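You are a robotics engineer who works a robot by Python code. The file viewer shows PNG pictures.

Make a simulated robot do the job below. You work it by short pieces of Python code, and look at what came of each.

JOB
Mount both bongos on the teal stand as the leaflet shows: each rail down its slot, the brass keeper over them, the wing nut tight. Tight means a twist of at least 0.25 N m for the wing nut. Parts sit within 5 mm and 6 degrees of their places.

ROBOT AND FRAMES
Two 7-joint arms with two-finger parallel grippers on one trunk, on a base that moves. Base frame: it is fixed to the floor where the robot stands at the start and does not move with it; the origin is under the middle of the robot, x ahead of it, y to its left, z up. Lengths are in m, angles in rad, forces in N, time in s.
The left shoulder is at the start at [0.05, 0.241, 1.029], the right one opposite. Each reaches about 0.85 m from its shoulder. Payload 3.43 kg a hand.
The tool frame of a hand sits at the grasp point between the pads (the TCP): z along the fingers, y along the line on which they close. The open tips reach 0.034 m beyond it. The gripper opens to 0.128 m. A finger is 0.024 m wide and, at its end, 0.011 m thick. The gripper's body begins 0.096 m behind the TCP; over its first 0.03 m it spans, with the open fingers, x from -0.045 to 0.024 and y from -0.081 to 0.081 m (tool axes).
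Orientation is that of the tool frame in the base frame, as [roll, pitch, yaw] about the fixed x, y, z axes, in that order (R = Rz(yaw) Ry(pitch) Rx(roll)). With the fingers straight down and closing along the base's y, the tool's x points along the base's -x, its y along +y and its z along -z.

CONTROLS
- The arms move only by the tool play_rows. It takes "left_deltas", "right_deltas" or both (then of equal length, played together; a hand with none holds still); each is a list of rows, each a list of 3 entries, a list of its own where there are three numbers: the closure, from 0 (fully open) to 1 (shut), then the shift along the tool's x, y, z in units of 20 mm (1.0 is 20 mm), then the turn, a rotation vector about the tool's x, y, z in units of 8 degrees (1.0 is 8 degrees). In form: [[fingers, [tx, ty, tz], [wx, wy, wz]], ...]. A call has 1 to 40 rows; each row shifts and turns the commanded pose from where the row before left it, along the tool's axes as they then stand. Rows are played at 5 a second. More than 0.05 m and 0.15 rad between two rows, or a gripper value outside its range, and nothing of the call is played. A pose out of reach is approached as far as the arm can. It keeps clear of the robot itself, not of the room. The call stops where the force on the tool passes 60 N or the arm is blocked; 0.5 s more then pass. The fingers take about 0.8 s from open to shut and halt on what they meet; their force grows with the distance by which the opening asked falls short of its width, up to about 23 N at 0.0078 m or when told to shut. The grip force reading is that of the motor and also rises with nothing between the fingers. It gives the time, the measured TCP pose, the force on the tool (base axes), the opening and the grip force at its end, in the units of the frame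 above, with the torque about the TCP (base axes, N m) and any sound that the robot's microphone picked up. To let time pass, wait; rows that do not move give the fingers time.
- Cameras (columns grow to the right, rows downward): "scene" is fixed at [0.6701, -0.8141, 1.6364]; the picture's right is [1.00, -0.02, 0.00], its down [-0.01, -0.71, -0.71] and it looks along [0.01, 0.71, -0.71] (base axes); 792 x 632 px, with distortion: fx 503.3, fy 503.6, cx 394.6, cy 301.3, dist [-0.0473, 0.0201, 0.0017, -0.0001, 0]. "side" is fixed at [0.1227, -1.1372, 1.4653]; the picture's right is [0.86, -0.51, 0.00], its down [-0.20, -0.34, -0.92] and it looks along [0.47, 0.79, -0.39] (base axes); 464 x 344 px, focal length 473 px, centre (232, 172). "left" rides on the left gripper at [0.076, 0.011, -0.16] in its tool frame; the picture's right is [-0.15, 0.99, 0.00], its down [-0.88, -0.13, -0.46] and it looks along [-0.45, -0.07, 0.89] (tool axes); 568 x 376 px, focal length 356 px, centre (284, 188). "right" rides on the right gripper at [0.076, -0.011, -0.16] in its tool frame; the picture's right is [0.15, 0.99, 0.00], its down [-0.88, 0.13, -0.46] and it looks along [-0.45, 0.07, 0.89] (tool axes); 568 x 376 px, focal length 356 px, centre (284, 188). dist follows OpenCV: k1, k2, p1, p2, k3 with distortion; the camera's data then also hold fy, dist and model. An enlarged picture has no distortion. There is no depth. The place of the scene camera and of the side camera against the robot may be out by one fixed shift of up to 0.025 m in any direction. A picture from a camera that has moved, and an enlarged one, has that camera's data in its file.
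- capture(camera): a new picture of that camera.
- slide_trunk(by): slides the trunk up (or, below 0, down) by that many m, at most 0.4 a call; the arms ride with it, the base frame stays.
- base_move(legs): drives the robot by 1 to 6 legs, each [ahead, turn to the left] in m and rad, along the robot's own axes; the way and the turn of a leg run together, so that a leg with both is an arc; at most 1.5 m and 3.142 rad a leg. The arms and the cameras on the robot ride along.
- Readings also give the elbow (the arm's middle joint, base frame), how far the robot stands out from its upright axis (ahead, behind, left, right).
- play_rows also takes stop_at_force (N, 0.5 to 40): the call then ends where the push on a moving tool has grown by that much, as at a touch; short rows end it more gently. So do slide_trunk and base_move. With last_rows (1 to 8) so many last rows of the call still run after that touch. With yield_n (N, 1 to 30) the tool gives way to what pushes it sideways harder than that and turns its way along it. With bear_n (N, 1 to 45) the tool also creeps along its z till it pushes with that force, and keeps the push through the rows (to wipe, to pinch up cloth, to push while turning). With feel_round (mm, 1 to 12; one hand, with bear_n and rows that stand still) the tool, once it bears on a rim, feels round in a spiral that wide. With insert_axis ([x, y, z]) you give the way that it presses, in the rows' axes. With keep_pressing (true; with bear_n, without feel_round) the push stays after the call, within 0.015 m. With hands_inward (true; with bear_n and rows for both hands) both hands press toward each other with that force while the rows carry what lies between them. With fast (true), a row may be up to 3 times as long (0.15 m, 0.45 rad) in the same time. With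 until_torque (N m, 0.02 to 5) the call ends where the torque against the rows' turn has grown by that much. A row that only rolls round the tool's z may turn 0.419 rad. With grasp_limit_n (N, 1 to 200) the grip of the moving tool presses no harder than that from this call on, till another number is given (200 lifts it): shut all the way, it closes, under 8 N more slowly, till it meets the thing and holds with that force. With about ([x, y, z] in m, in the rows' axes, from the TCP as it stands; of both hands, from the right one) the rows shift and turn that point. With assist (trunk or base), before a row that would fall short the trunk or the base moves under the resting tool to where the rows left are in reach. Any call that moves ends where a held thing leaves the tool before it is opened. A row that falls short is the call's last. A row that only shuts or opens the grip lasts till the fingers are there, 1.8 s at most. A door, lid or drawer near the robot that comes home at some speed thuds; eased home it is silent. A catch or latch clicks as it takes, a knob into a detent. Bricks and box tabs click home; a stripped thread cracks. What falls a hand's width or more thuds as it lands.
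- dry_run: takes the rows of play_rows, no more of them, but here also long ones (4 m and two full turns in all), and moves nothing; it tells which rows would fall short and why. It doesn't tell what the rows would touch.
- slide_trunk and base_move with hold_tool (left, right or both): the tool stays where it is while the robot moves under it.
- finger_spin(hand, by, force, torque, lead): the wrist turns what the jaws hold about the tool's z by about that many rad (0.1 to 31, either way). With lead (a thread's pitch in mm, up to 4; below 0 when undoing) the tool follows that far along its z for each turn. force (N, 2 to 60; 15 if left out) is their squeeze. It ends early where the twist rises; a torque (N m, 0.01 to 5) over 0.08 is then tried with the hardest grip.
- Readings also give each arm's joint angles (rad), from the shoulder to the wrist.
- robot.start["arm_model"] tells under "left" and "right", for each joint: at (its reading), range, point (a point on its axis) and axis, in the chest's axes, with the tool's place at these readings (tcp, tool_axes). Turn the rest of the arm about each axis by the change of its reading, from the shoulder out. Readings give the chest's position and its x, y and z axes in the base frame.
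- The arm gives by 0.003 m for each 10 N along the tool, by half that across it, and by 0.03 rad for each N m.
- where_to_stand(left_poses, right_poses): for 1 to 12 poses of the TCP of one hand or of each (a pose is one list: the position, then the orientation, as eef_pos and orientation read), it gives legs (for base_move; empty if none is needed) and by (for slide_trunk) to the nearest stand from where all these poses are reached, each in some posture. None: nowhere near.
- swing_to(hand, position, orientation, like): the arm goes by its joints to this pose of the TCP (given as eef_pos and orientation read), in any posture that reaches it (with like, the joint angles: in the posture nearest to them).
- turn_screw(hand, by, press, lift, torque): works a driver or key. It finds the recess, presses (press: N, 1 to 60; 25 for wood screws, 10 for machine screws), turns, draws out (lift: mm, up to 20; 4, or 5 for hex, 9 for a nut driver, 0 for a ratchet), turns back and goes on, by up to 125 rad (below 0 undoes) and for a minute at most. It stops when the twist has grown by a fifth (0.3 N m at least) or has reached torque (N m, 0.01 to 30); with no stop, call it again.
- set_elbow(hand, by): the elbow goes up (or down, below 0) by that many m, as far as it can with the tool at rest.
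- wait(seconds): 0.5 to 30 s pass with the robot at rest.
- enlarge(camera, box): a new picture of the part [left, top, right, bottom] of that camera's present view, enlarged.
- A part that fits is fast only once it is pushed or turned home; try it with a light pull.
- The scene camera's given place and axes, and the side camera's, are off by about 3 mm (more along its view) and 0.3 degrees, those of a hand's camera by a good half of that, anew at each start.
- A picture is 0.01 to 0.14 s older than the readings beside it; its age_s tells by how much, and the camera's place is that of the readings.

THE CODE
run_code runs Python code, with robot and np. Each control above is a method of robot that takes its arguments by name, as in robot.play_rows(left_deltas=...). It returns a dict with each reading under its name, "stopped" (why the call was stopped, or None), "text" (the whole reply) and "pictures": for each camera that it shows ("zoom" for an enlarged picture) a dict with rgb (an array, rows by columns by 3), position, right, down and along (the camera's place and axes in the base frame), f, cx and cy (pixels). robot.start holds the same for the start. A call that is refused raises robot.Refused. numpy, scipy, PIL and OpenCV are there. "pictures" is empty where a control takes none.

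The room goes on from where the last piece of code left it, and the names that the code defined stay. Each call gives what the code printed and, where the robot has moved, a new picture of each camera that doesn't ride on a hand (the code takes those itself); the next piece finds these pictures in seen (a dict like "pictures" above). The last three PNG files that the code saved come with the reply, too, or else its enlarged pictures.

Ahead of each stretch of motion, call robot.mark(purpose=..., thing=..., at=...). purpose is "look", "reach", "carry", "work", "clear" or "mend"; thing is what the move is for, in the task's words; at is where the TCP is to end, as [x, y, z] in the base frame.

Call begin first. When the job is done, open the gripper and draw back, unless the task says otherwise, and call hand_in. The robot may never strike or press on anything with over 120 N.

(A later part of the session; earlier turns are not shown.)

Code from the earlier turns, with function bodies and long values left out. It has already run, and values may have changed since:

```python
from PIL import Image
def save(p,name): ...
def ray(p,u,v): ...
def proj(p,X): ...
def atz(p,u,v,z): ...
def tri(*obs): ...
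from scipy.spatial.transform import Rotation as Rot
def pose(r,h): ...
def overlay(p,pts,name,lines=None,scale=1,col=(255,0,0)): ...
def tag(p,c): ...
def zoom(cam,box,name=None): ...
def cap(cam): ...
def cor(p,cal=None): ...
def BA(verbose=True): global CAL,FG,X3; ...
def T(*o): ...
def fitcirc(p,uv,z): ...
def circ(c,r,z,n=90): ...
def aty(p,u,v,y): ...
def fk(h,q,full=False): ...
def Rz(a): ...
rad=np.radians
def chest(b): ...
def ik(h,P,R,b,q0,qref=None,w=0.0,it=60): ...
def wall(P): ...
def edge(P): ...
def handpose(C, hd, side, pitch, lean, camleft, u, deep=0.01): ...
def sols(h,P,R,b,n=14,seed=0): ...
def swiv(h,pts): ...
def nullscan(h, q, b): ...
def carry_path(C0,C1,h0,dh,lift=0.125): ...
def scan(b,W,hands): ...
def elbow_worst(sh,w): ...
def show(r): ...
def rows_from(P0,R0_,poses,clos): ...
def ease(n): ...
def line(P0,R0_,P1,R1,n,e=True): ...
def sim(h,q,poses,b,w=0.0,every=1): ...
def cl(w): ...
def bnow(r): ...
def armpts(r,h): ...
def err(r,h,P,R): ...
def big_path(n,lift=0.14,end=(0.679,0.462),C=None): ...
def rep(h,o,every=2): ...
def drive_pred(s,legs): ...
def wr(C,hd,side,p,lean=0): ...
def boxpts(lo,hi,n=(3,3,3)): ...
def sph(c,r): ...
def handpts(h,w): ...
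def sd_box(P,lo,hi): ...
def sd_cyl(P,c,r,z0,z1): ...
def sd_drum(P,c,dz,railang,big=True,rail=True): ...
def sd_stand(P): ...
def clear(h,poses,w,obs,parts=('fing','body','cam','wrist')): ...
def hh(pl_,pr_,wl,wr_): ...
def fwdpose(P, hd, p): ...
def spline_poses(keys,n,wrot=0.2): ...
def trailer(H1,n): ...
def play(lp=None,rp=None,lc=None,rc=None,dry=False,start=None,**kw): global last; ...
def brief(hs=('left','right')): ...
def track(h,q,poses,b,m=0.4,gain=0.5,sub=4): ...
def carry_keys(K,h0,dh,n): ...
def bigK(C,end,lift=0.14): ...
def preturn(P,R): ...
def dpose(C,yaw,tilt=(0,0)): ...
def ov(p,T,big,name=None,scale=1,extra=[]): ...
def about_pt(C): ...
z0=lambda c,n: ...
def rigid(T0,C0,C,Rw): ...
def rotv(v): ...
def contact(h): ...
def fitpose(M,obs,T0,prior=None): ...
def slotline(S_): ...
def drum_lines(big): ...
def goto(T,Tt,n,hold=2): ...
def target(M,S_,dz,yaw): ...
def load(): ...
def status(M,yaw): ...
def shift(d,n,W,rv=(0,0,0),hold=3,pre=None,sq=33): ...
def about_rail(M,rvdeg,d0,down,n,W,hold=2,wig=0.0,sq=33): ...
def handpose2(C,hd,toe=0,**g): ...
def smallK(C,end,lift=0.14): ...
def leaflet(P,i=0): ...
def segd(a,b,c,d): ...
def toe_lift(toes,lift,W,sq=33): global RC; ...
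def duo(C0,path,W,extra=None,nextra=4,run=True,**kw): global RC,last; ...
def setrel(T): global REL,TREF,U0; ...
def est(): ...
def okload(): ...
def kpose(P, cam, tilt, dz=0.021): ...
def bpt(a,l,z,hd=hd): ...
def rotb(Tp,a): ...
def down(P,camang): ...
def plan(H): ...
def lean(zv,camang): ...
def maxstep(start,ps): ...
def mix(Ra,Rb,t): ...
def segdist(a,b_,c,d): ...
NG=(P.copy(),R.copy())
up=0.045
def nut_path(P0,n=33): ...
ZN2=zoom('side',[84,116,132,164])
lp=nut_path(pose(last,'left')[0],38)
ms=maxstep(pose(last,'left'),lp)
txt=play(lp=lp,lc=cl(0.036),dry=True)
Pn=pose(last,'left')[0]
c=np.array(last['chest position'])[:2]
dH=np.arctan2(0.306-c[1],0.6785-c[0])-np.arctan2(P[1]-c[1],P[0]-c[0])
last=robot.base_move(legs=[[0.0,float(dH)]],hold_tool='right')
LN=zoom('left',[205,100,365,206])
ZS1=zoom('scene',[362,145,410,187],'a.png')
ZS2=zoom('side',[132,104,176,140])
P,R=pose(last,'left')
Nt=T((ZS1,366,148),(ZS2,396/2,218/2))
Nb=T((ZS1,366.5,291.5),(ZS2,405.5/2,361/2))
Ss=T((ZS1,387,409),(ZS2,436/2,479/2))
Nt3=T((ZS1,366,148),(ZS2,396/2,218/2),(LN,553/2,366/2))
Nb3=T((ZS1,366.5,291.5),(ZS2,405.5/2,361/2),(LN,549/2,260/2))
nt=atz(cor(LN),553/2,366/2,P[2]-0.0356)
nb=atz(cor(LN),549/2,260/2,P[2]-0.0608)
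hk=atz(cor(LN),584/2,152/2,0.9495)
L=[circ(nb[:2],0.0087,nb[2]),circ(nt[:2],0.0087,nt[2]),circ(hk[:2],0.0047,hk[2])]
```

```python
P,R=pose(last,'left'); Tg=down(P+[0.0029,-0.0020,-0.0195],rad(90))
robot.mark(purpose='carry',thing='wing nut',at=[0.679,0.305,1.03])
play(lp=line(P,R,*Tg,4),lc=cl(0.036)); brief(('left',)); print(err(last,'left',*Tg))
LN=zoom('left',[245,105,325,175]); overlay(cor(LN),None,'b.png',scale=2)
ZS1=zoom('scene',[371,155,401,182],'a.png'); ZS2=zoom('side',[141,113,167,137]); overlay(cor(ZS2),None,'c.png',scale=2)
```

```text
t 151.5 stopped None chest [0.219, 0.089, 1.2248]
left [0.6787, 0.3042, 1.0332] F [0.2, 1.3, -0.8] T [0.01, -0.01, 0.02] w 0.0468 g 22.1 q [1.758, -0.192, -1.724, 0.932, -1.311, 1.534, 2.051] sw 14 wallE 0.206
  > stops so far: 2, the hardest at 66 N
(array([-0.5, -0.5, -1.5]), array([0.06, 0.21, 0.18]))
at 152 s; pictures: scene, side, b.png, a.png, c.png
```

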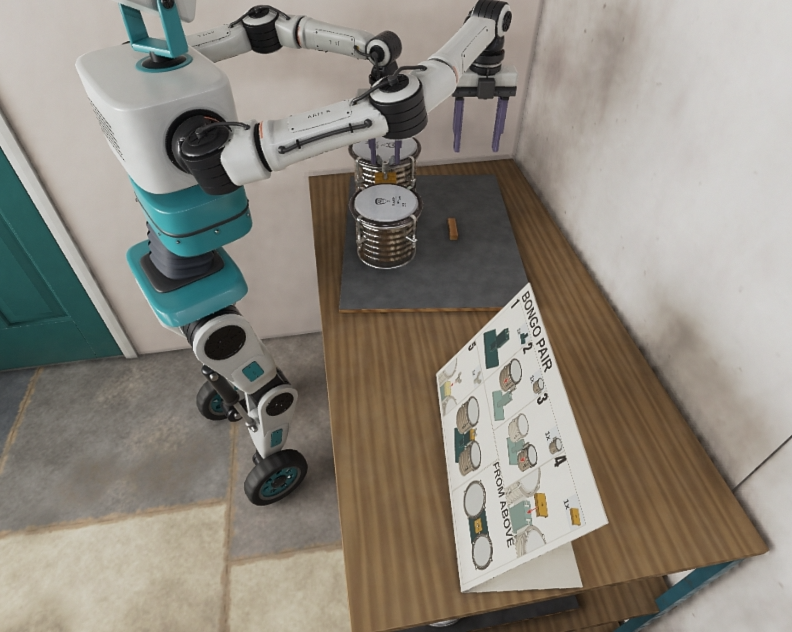

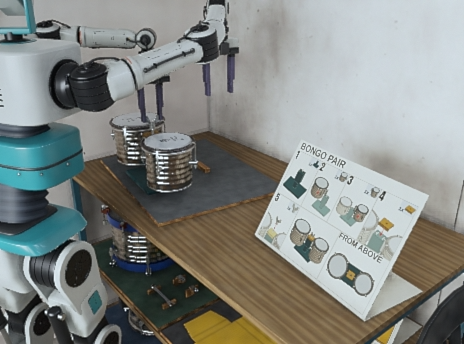

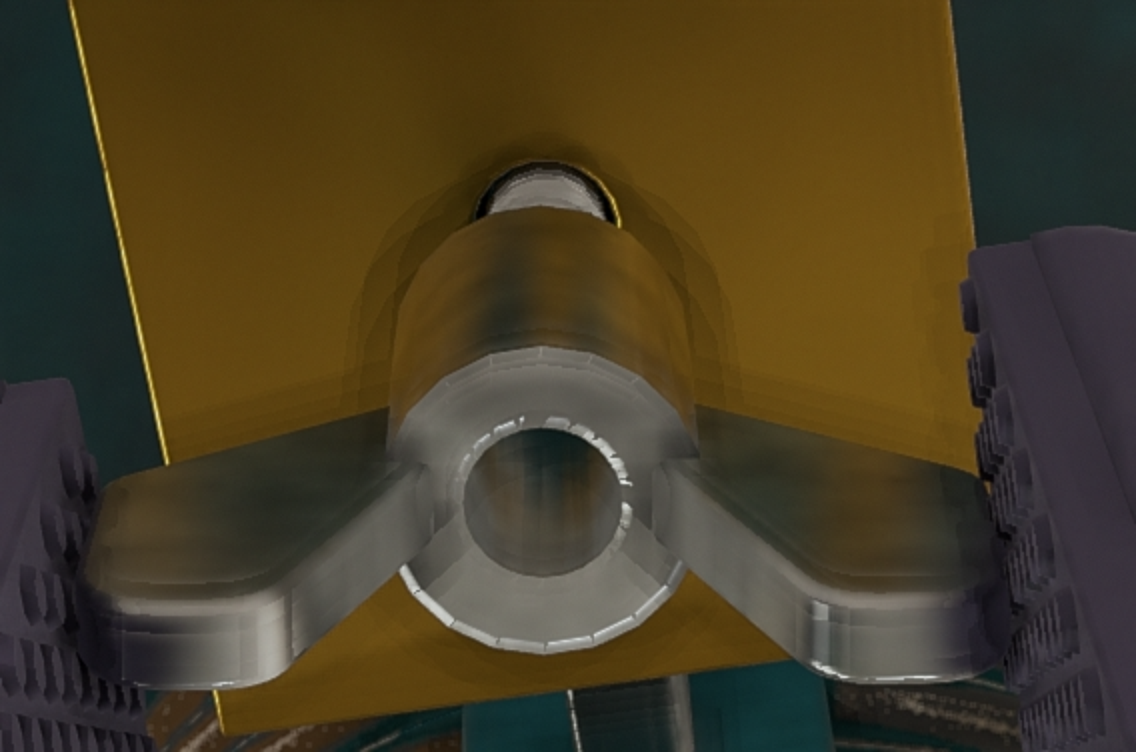

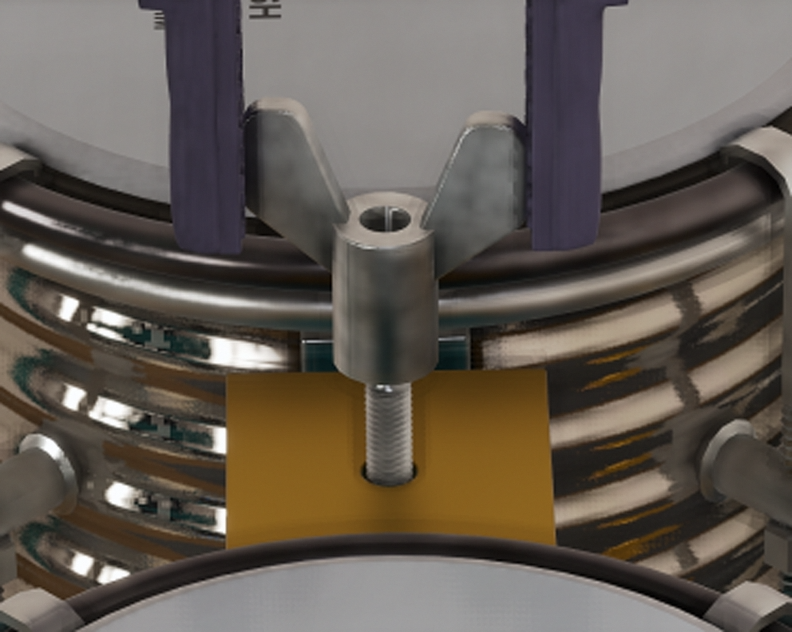

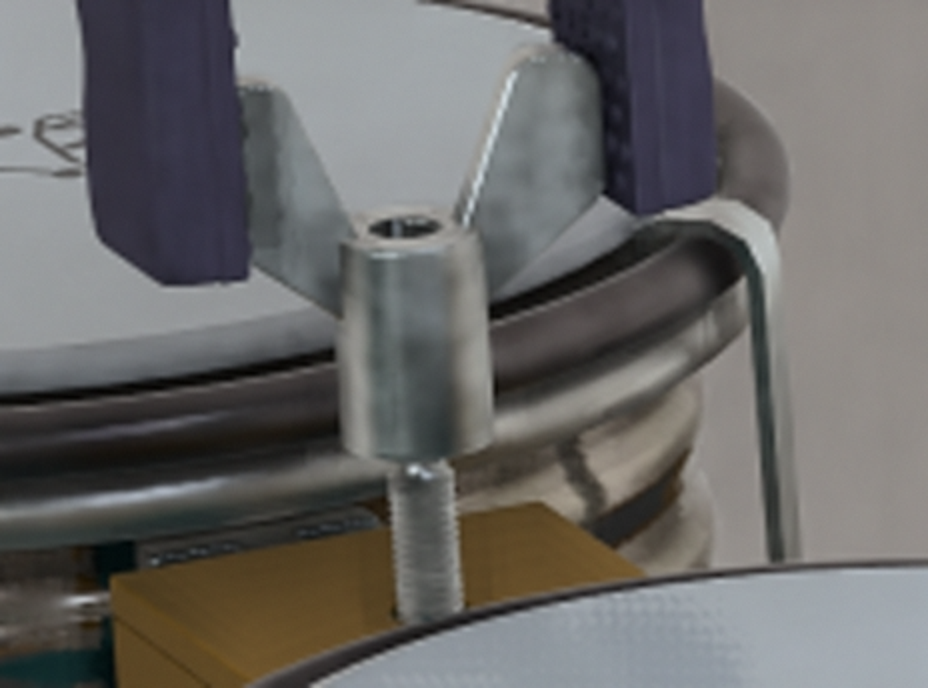

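```python
P,R=pose(last,'left'); Pn0=P.copy()
lp=[(P+[0.0003,0,-dz],R) for dz in np.arange(1,12)*0.002]
play(lp=lp,lc=cl(0.036),stop_at_force=4); brief(('left',)); print(pose(last,'left')[0]-P)
LN=zoom('left',[245,105,325,175]); overlay(cor(LN),None,'b.png',scale=2)
ZS1=zoom('scene',[371,155,401,182],'a.png'); ZS2=zoom('side',[141,113,167,137]); overlay(cor(ZS2),None,'c.png',scale=2)
```

```text
t 154.0 stopped stopped in row 10 (left hand): the force on the tool changed by as much as was asked; the commanded pose now lies on the row's line, as far along as the tool got chest [0.2188, 0.0889, 1.2248]
left [0.6784, 0.3053, 1.0175] F [-0.4, -0.6, 0.2] T [-0.02, 0.03, 0.03] w 0.0465 g 21.5 q [1.731, -0.188, -1.742, 0.942, -1.325, 1.508, 2.056] sw 14 wallE 0.204
  > stops so far: 2, the hardest at 66 N
  > stopped in row 10 (left hand): the force on the tool changed by as much as was asked; the commanded pose now lies on the row's line, as far along as the tool got
[-0.0003  0.0011 -0.0157]
at 154 s; pictures: scene, side, b.png, a.png, c.png
```

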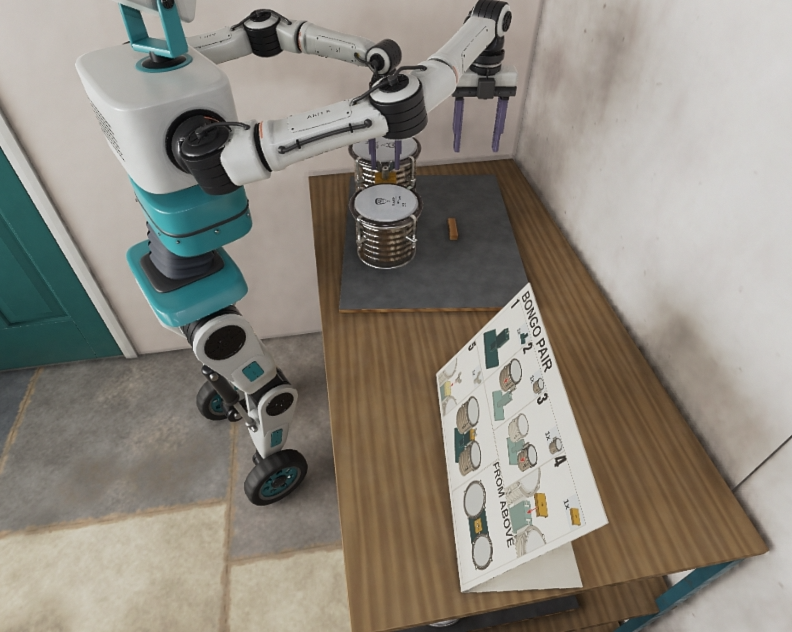

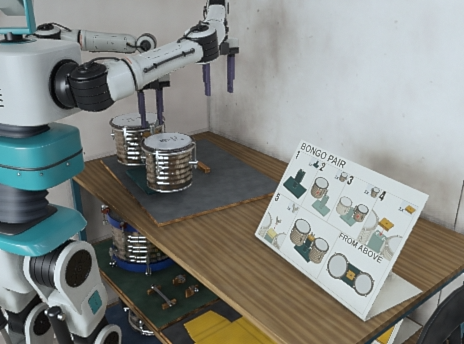

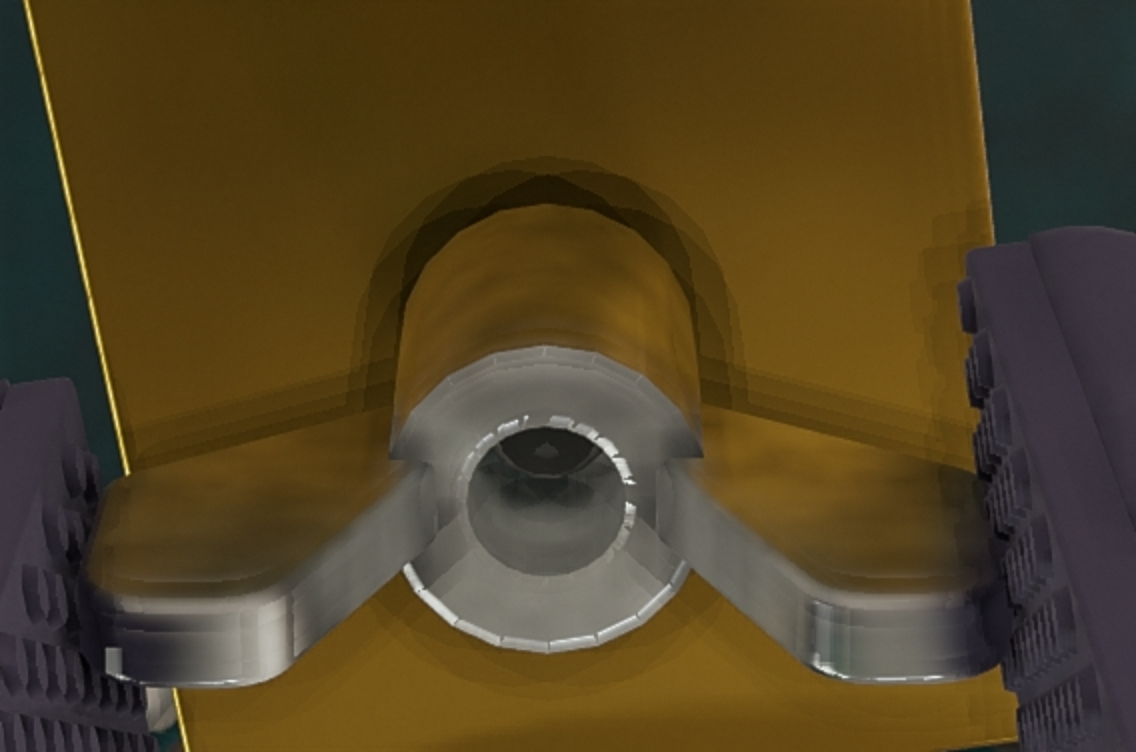

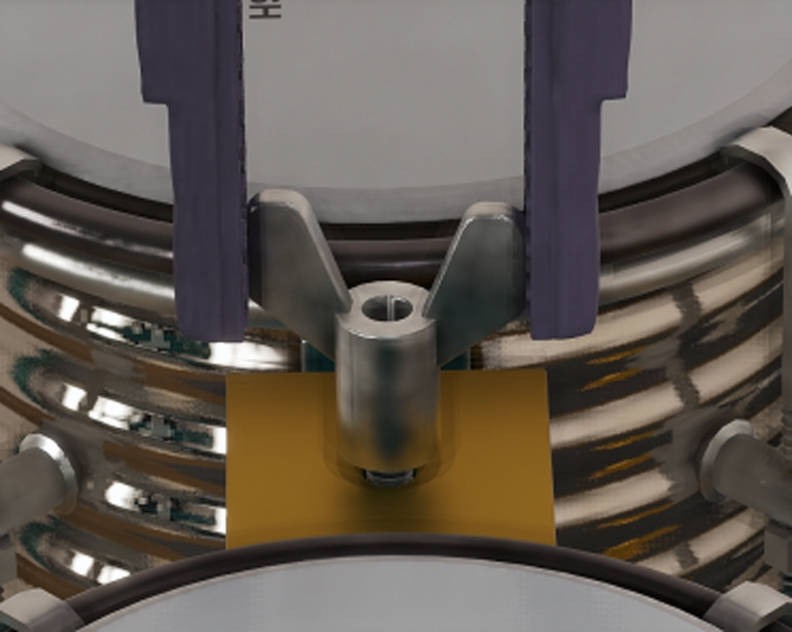

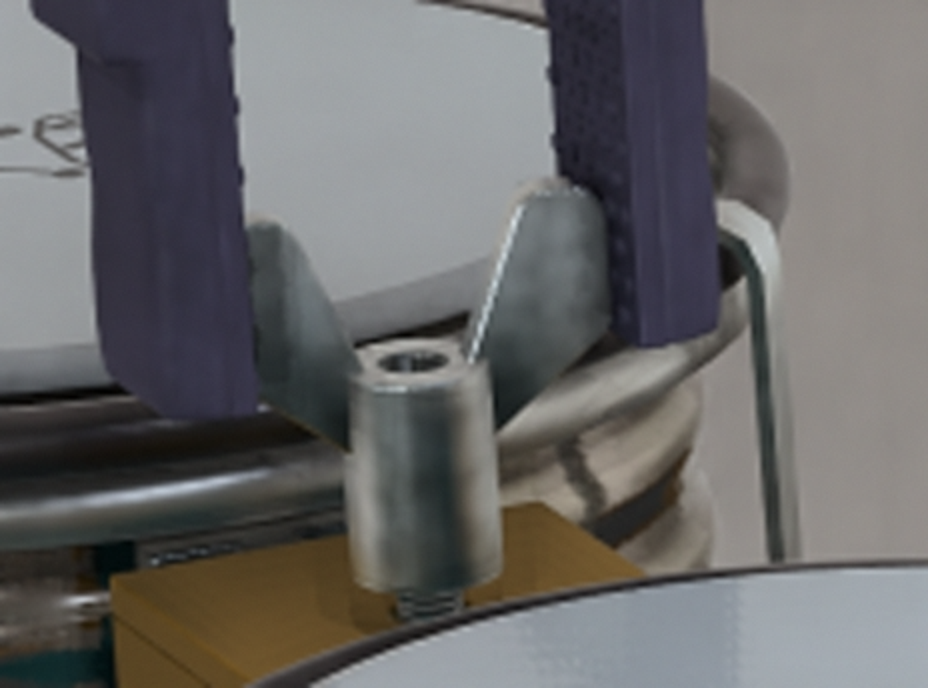

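```python
def nutz(tag=''):
    global ZS1
    ZS1=zoom('scene',[371,155,401,182]); return ZS1
def roll(c,a): return [float(c),[0,0,0],[0,0,float(a/rad(8))]]
Z0=ZS1; Pz0=pose(last,'left')[0].copy(); q70=last['left_joint angles'][6]
rows=[roll(cl(0.036),a) for a in [0.15,0.3]+[0.4]*8+[0.35,0.2]]
print(robot.dry_run(left_deltas=rows)['text'])
robot.mark(purpose='work',thing='wing nut',at=[0.6784,0.3053,1.0125])
last=robot.play_rows(left_deltas=rows,bear_n=3,until_torque=0.2); brief(('left',)); print(pose(last,'left')[0]-Pz0,q70-last['left_joint angles'][6])
LN=zoom('left',[225,95,345,185]); overlay(cor(LN),None,'b.png',scale=2)
ZS1=zoom('scene',[371,155,401,182],'a.png'); ZS2=zoom('side',[141,113,167,137]); overlay(cor(ZS2),None,'c.png',scale=2)
```

```text
every row is in reach
t 157.1 stopped None chest [0.2188, 0.0892, 1.2249]
left [0.6791, 0.3055, 1.017] F [1.2, 2.6, 3.3] T [0.0, 0.02, 0.07] w 0.0465 g 22.0 q [1.651, -0.173, -1.6, 0.951, -1.482, 1.578, -2.129] sw 4 wallE 0.198
  > stops so far: 2, the hardest at 66 N
[ 0.0007  0.0002 -0.0005] 4.1850000000000005
at 157 s; pictures: scene, side, b.png, a.png, c.png
```

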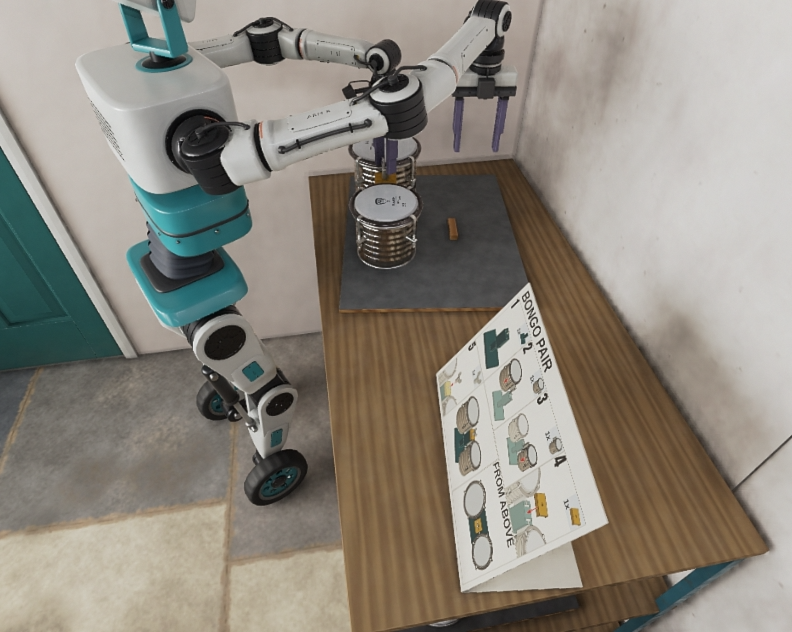

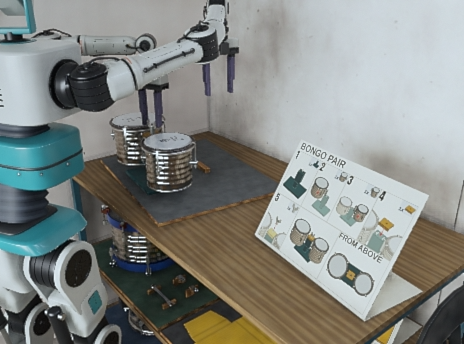

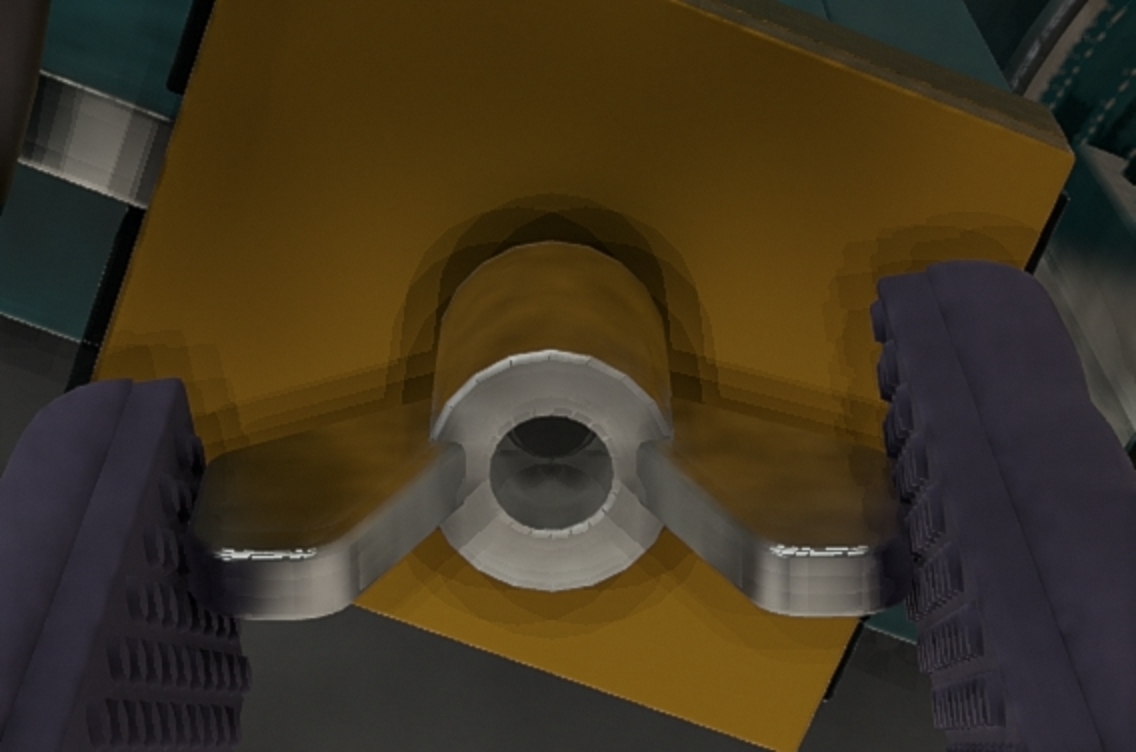

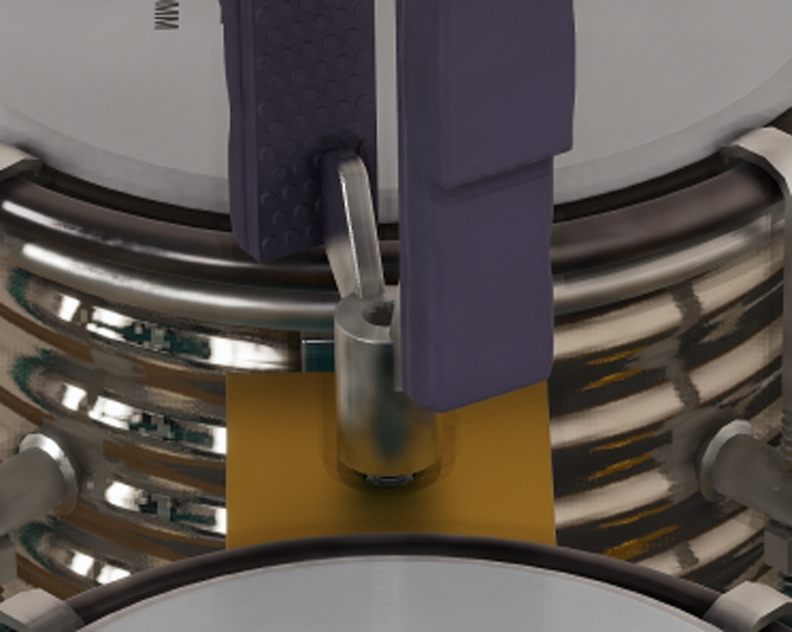

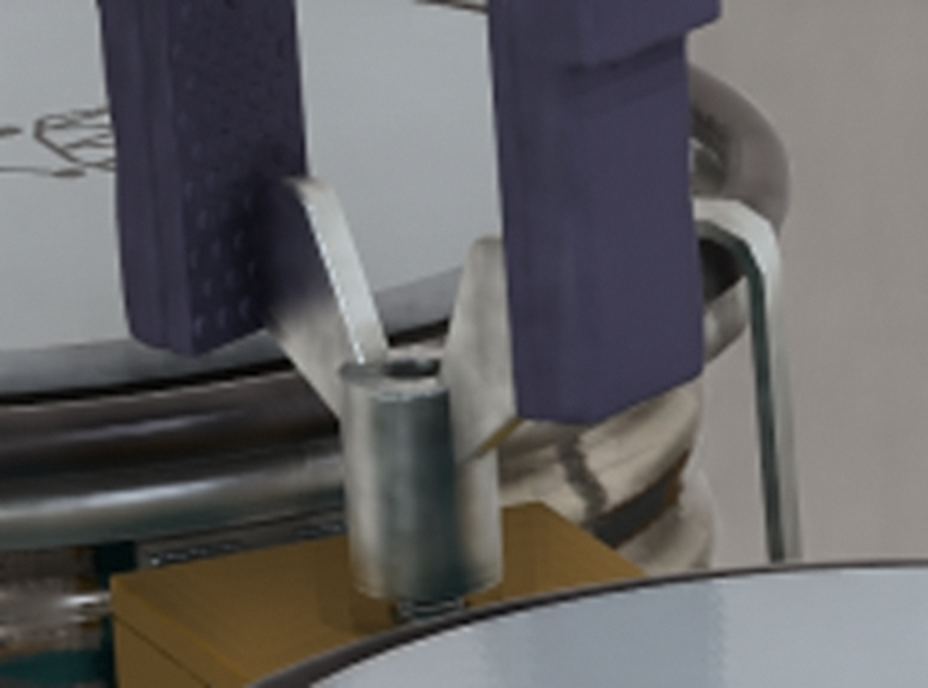

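```python
WO,WC=cl(0.060),cl(0.036); total=4.2
def regrip(back=np.pi,dz=0.000625):
    global last
    mid=(back-0.27)/7
    rows=[roll(WO,0),[float(WO),[0,0,dz/0.02],[0,0,-0.14/rad(8)]]]+[roll(WO,-mid)]*7+[roll(WO,-0.13),roll(WC,0)]
    last=robot.play_rows(left_deltas=rows)
def stroke(steps,ut=0.15):
    global last,total
    R0=pose(last,'left')[1]; q0=last['left_joint angles'][6]
    last=robot.play_rows(left_deltas=[roll(WC,a) for a in steps],until_torque=ut)
    total+=q0-last['left_joint angles'][6]
def ln(s): print(s,'t',last['time'],last['stopped'],last['left_eef_pos'],'F',last['left_force'],'T',last['left_wrist_torque'],'w',last['left_gripper_width'],'g',last['left_grip_force'],'q7',last['left_joint angles'][6],'tot %.2f'%total,[l for l in last['text'].split('\n') if 'sound' in l or 'heard' in l or 'click' in l or 'crack' in l])
FW=[0.27]+[0.41]*7; FW[0]=np.pi-sum(FW[1:])
for k in range(3):
    regrip(np.pi-(0.10 if k==0 else 0),0.0003 if k==0 else 0.000625); ln('grip')
    if last['stopped'] or abs(last['left_gripper_width']-0.047)>0.002 or np.linalg.norm(last['left_force'])>8: break
    stroke(FW); ln('turn')
    if last['stopped'] or np.linalg.norm(last['left_force'])>10: break
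LN=zoom('left',[225,95,345,185]); overlay(cor(LN),None,'b.png',scale=2)
ZS1=zoom('scene',[371,155,401,182],'a.png'); ZS2=zoom('side',[141,113,167,137]); overlay(cor(ZS2),None,'c.png',scale=2)
```

```text
grip t 160.4 None [0.6787, 0.3064, 1.0153] F [-1.1, 2.7, -0.3] T [-0.1, -0.03, 0.0] w 0.0472 g 23.0 q7 0.908 tot 4.20 []
turn t 162.4 None [0.6797, 0.3051, 1.0144] F [-0.3, 2.4, -0.7] T [-0.01, 0.01, 0.01] w 0.0472 g 23.3 q7 -2.231 tot 7.34 []
grip t 165.7 None [0.6798, 0.305, 1.0146] F [-1.7, 1.1, 0.7] T [0.05, 0.03, 0.07] w 0.0472 g 22.6 q7 0.908 tot 7.34 []
turn t 167.7 None [0.6793, 0.3049, 1.0139] F [-2.8, 1.9, 0.1] T [-0.04, -0.02, -0.01] w 0.0472 g 23.1 q7 -2.231 tot 10.48 []
grip t 171.1 None [0.6794, 0.3049, 1.0142] F [-0.3, 1.0, 0.9] T [0.05, 0.02, 0.01] w 0.0472 g 23.2 q7 0.913 tot 10.48 []
turn t 173.1 None [0.6792, 0.3052, 1.014] F [0.1, 3.2, -0.3] T [-0.1, -0.02, 0.04] w 0.0472 g 22.9 q7 -2.227 tot 13.62 []
at 173 s; pictures: scene, side, b.png, a.png, c.png
```

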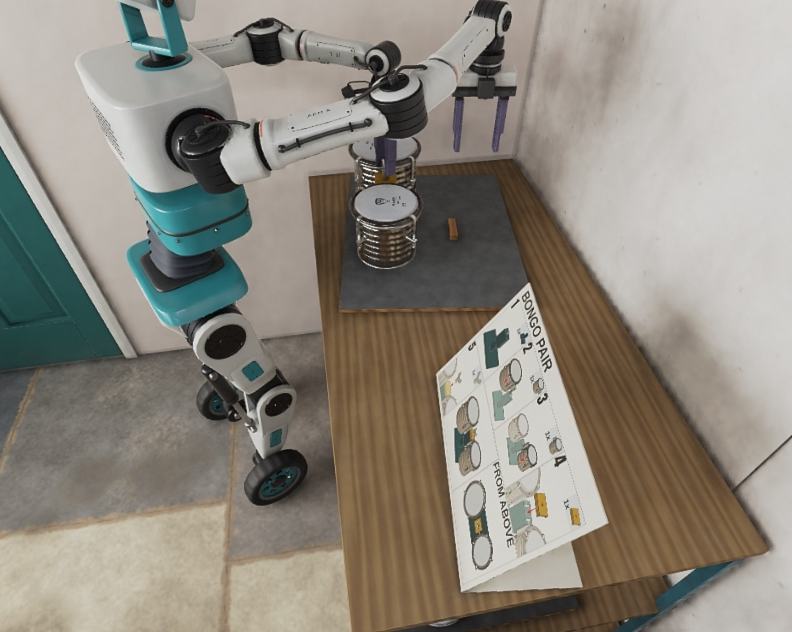

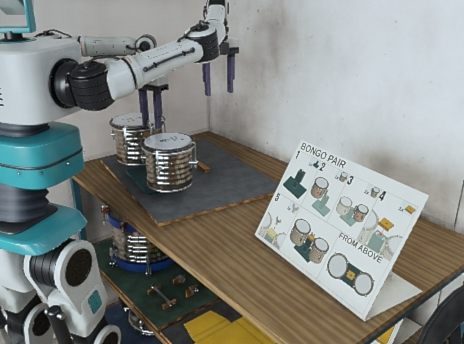

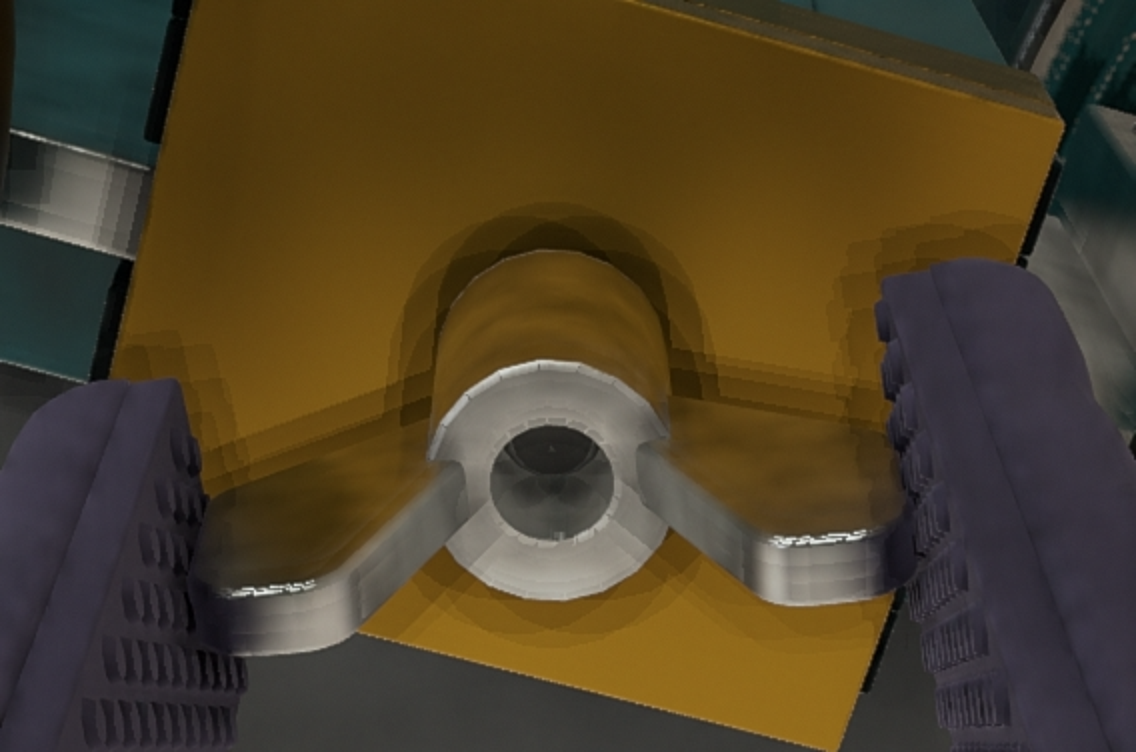

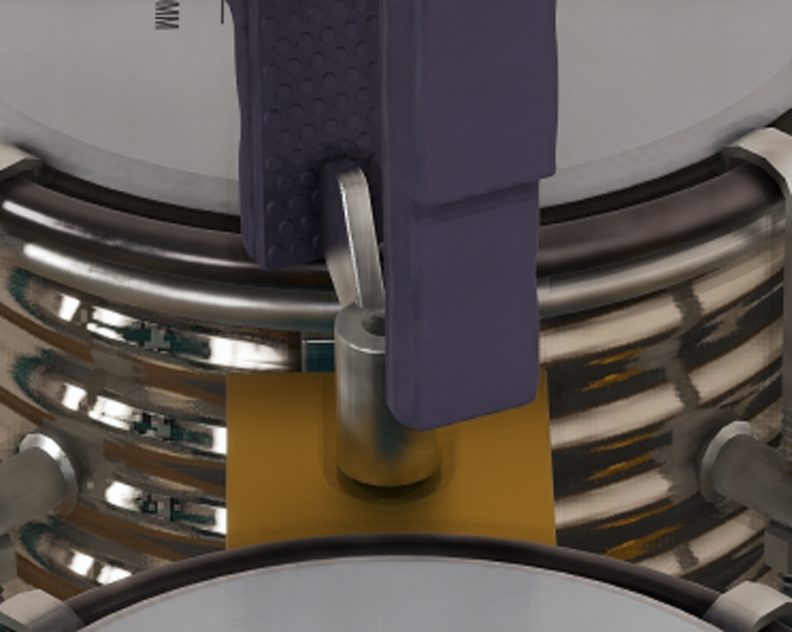

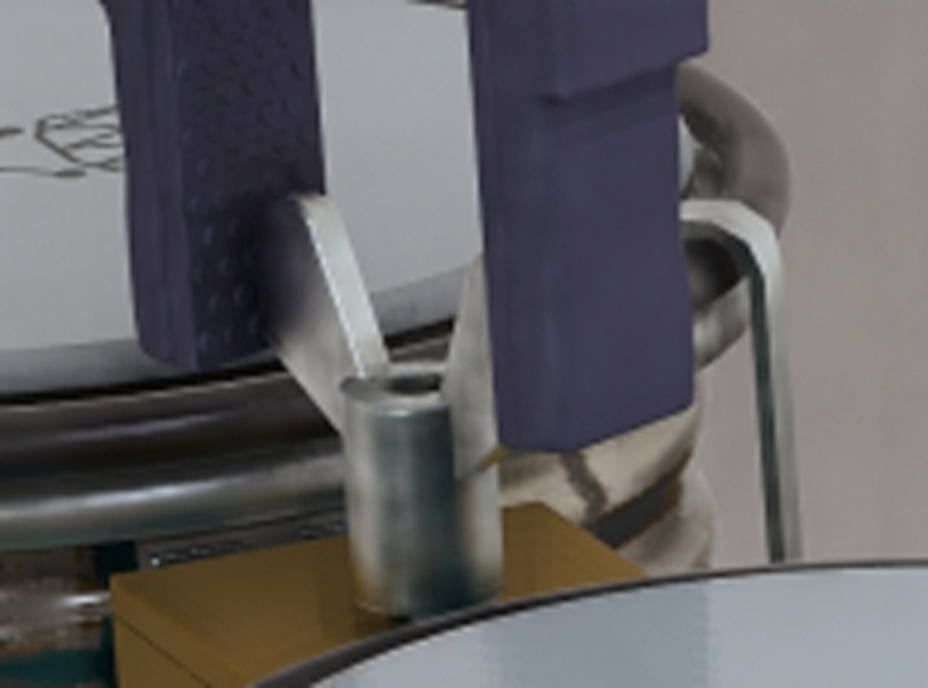

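```python
for k in range(3):
    regrip(); ln('grip')
    if last['stopped'] or abs(last['left_gripper_width']-0.047)>0.002 or np.linalg.norm(last['left_force'])>8: break
    stroke(FW); ln('turn')
    if last['stopped'] or np.linalg.norm(last['left_force'])>10: break
ZS1=zoom('scene',[371,155,401,182],'a.png')
# where the nut's foot will be once it bears on the keeper
hc=atz(cor(ZS1),389.5,474.5,0.9495)
overlay(cor(ZS1),None,'b.png',lines=[circ(hc[:2],0.0087,0.9495),circ(hc[:2],0.0087,0.95075)],scale=2).crop((560,760,1000,1100)).resize((1320,1020),Image.BICUBIC).point(lambda v:min(255,int(v*2))).save('b.png')
```

```text
grip t 176.7 None [0.6797, 0.3053, 1.0137] F [-0.4, 1.5, 0.2] T [0.02, -0.01, 0.03] w 0.0472 g 23.0 q7 0.901 tot 13.62 []
turn t 178.8 None [0.6779, 0.3046, 1.0132] F [-4.1, 1.9, -0.3] T [-0.05, -0.04, 0.04] w 0.0472 g 22.7 q7 -2.232 tot 16.75 []
grip t 182.1 None [0.6782, 0.3046, 1.0129] F [-1.4, 0.3, -0.8] T [0.08, -0.03, 0.05] w 0.0472 g 23.2 q7 0.913 tot 16.75 []
turn t 184.3 None [0.6794, 0.3059, 1.0113] F [-0.7, 3.1, 0.3] T [-0.05, -0.03, 0.05] w 0.0472 g 23.3 q7 -2.229 tot 19.89 []
grip t 187.6 None [0.6795, 0.3058, 1.0114] F [-0.2, 0.9, 0.1] T [0.01, 0.0, 0.02] w 0.0472 g 22.9 q7 0.909 tot 19.89 []
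turn t 189.6 None [0.6794, 0.3058, 1.0108] F [-2.9, 1.2, -0.7] T [0.04, -0.04, 0.06] w 0.0472 g 23.1 q7 -2.234 tot 23.04 []
at 190 s; pictures: scene, side, a.png, b.png
```

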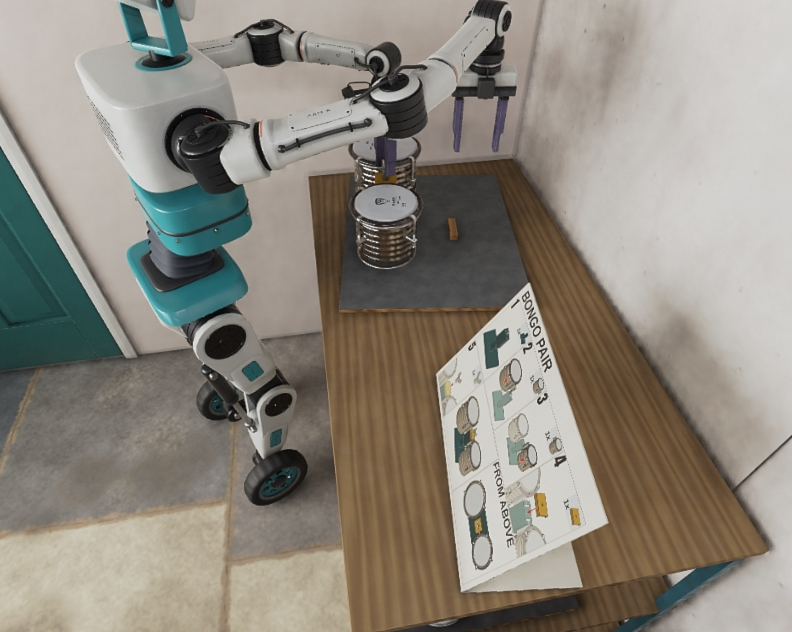

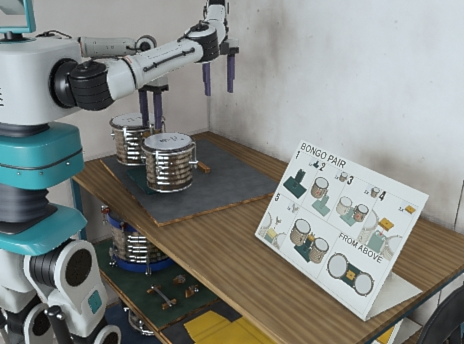

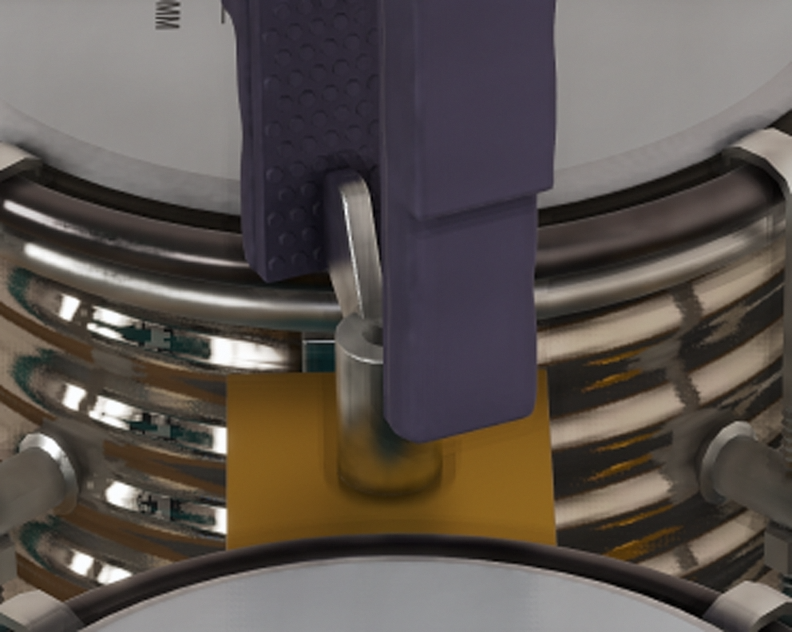

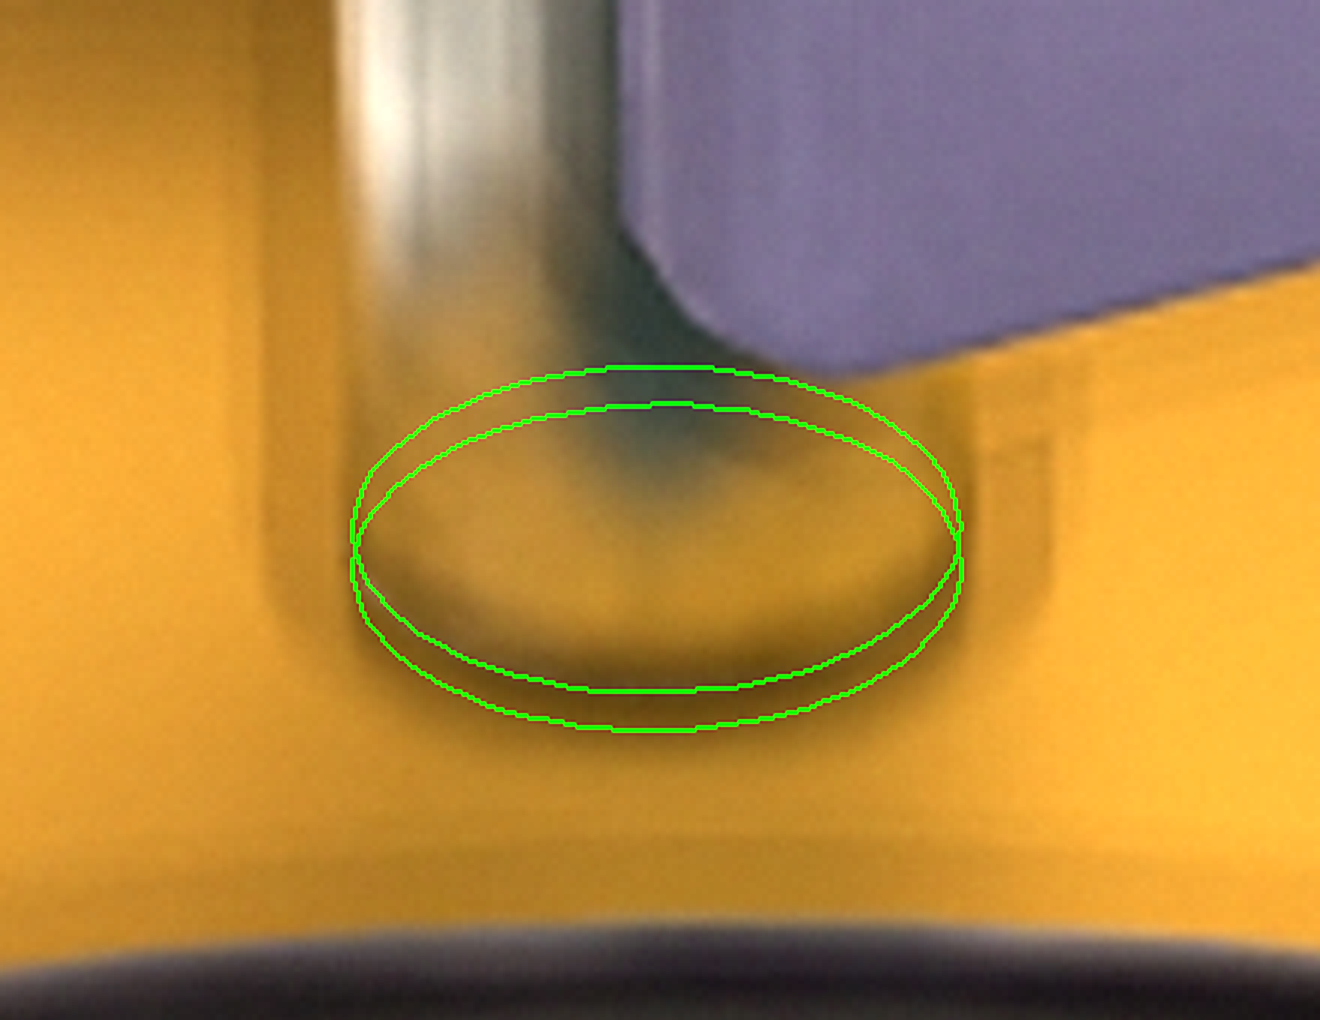

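```python
for k,n in enumerate((18,28)):
    regrip(dz=0.0004); ln('grip')
    if last['stopped'] or abs(last['left_gripper_width']-0.047)>0.002 or np.linalg.norm(last['left_force'])>8: break
    stroke([np.pi/n]*n,0.15); ln('turn')
    if last['stopped'] or np.linalg.norm(last['left_force'])>10 or abs(last['left_wrist_torque'][2])>0.13: break
print(last['text'])
LN=zoom('left',[225,95,345,185]); overlay(cor(LN),None,'b.png',scale=2)
ZS1=zoom('scene',[371,155,401,182],'a.png')
```

```text
grip t 193.1 None [0.6793, 0.3057, 1.0115] F [-1.3, 2.1, -0.3] T [0.08, 0.0, 0.0] w 0.0472 g 22.5 q7 0.906 tot 23.04 []
turn t 196.5 stopped in row 15 (left hand): the torque grew by the amount asked; the commanded pose is now the measured one [0.6786, 0.3053, 1.0111] F [-1.1, -1.0, 0.8] T [0.05, -0.01, -0.18] w 0.0472 g 23.4 q7 -1.4 tot 25.34 []
time: 196.5
left_eef_pos: [0.6786, 0.3053, 1.0111]
left_orientation: [-3.139, 0.003, -1.904]
left_force: [-1.1, -1.0, 0.8]
left_wrist_torque: [0.05, -0.01, -0.18]
left_gripper_width: 0.0472
left_grip_force: 23.4
left_joint angles: [1.644, -0.175, -1.613, 0.958, -1.484, 1.567, -1.4]
left_elbow: [0.4071, 0.4312, 1.2457]
right_eef_pos: [0.8793, 0.1968, 1.1232]
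right_orientation: [3.138, 0.001, 1.568]
right_force: [-0.2, 0.1, 0.0]
right_wrist_torque: [0.02, 0.02, -0.02]
right_gripper_width: 0.0739
right_grip_force: 0.2
right_joint angles: [1.815, 0.545, -1.581, 0.899, -1.482, 1.791, -0.581]
right_elbow: [0.7008, -0.0353, 1.2891]
left joints allow a turn about the tool's z of: [1.571, -4.363]
trunk travel left (down, up): [-0.397, 0.004]
robot x, y, heading: [0.2193, 0.0885, 0.621]
stands out: [0.665, 0.28, 0.3, 0.442]
chest position: [0.2183, 0.0904, 1.2249]
chest axes: [[0.8101, 0.5863, 0.0001], [-0.5863, 0.8101, -0.0001], [-0.0001, 0.0, 1.0]]
stops so far: 2, the hardest at 66 N
stopped in row 15 (left hand): the torque grew by the amount asked; the commanded pose is now the measured one
at 196 s; pictures: scene, side, b.png, a.png
```

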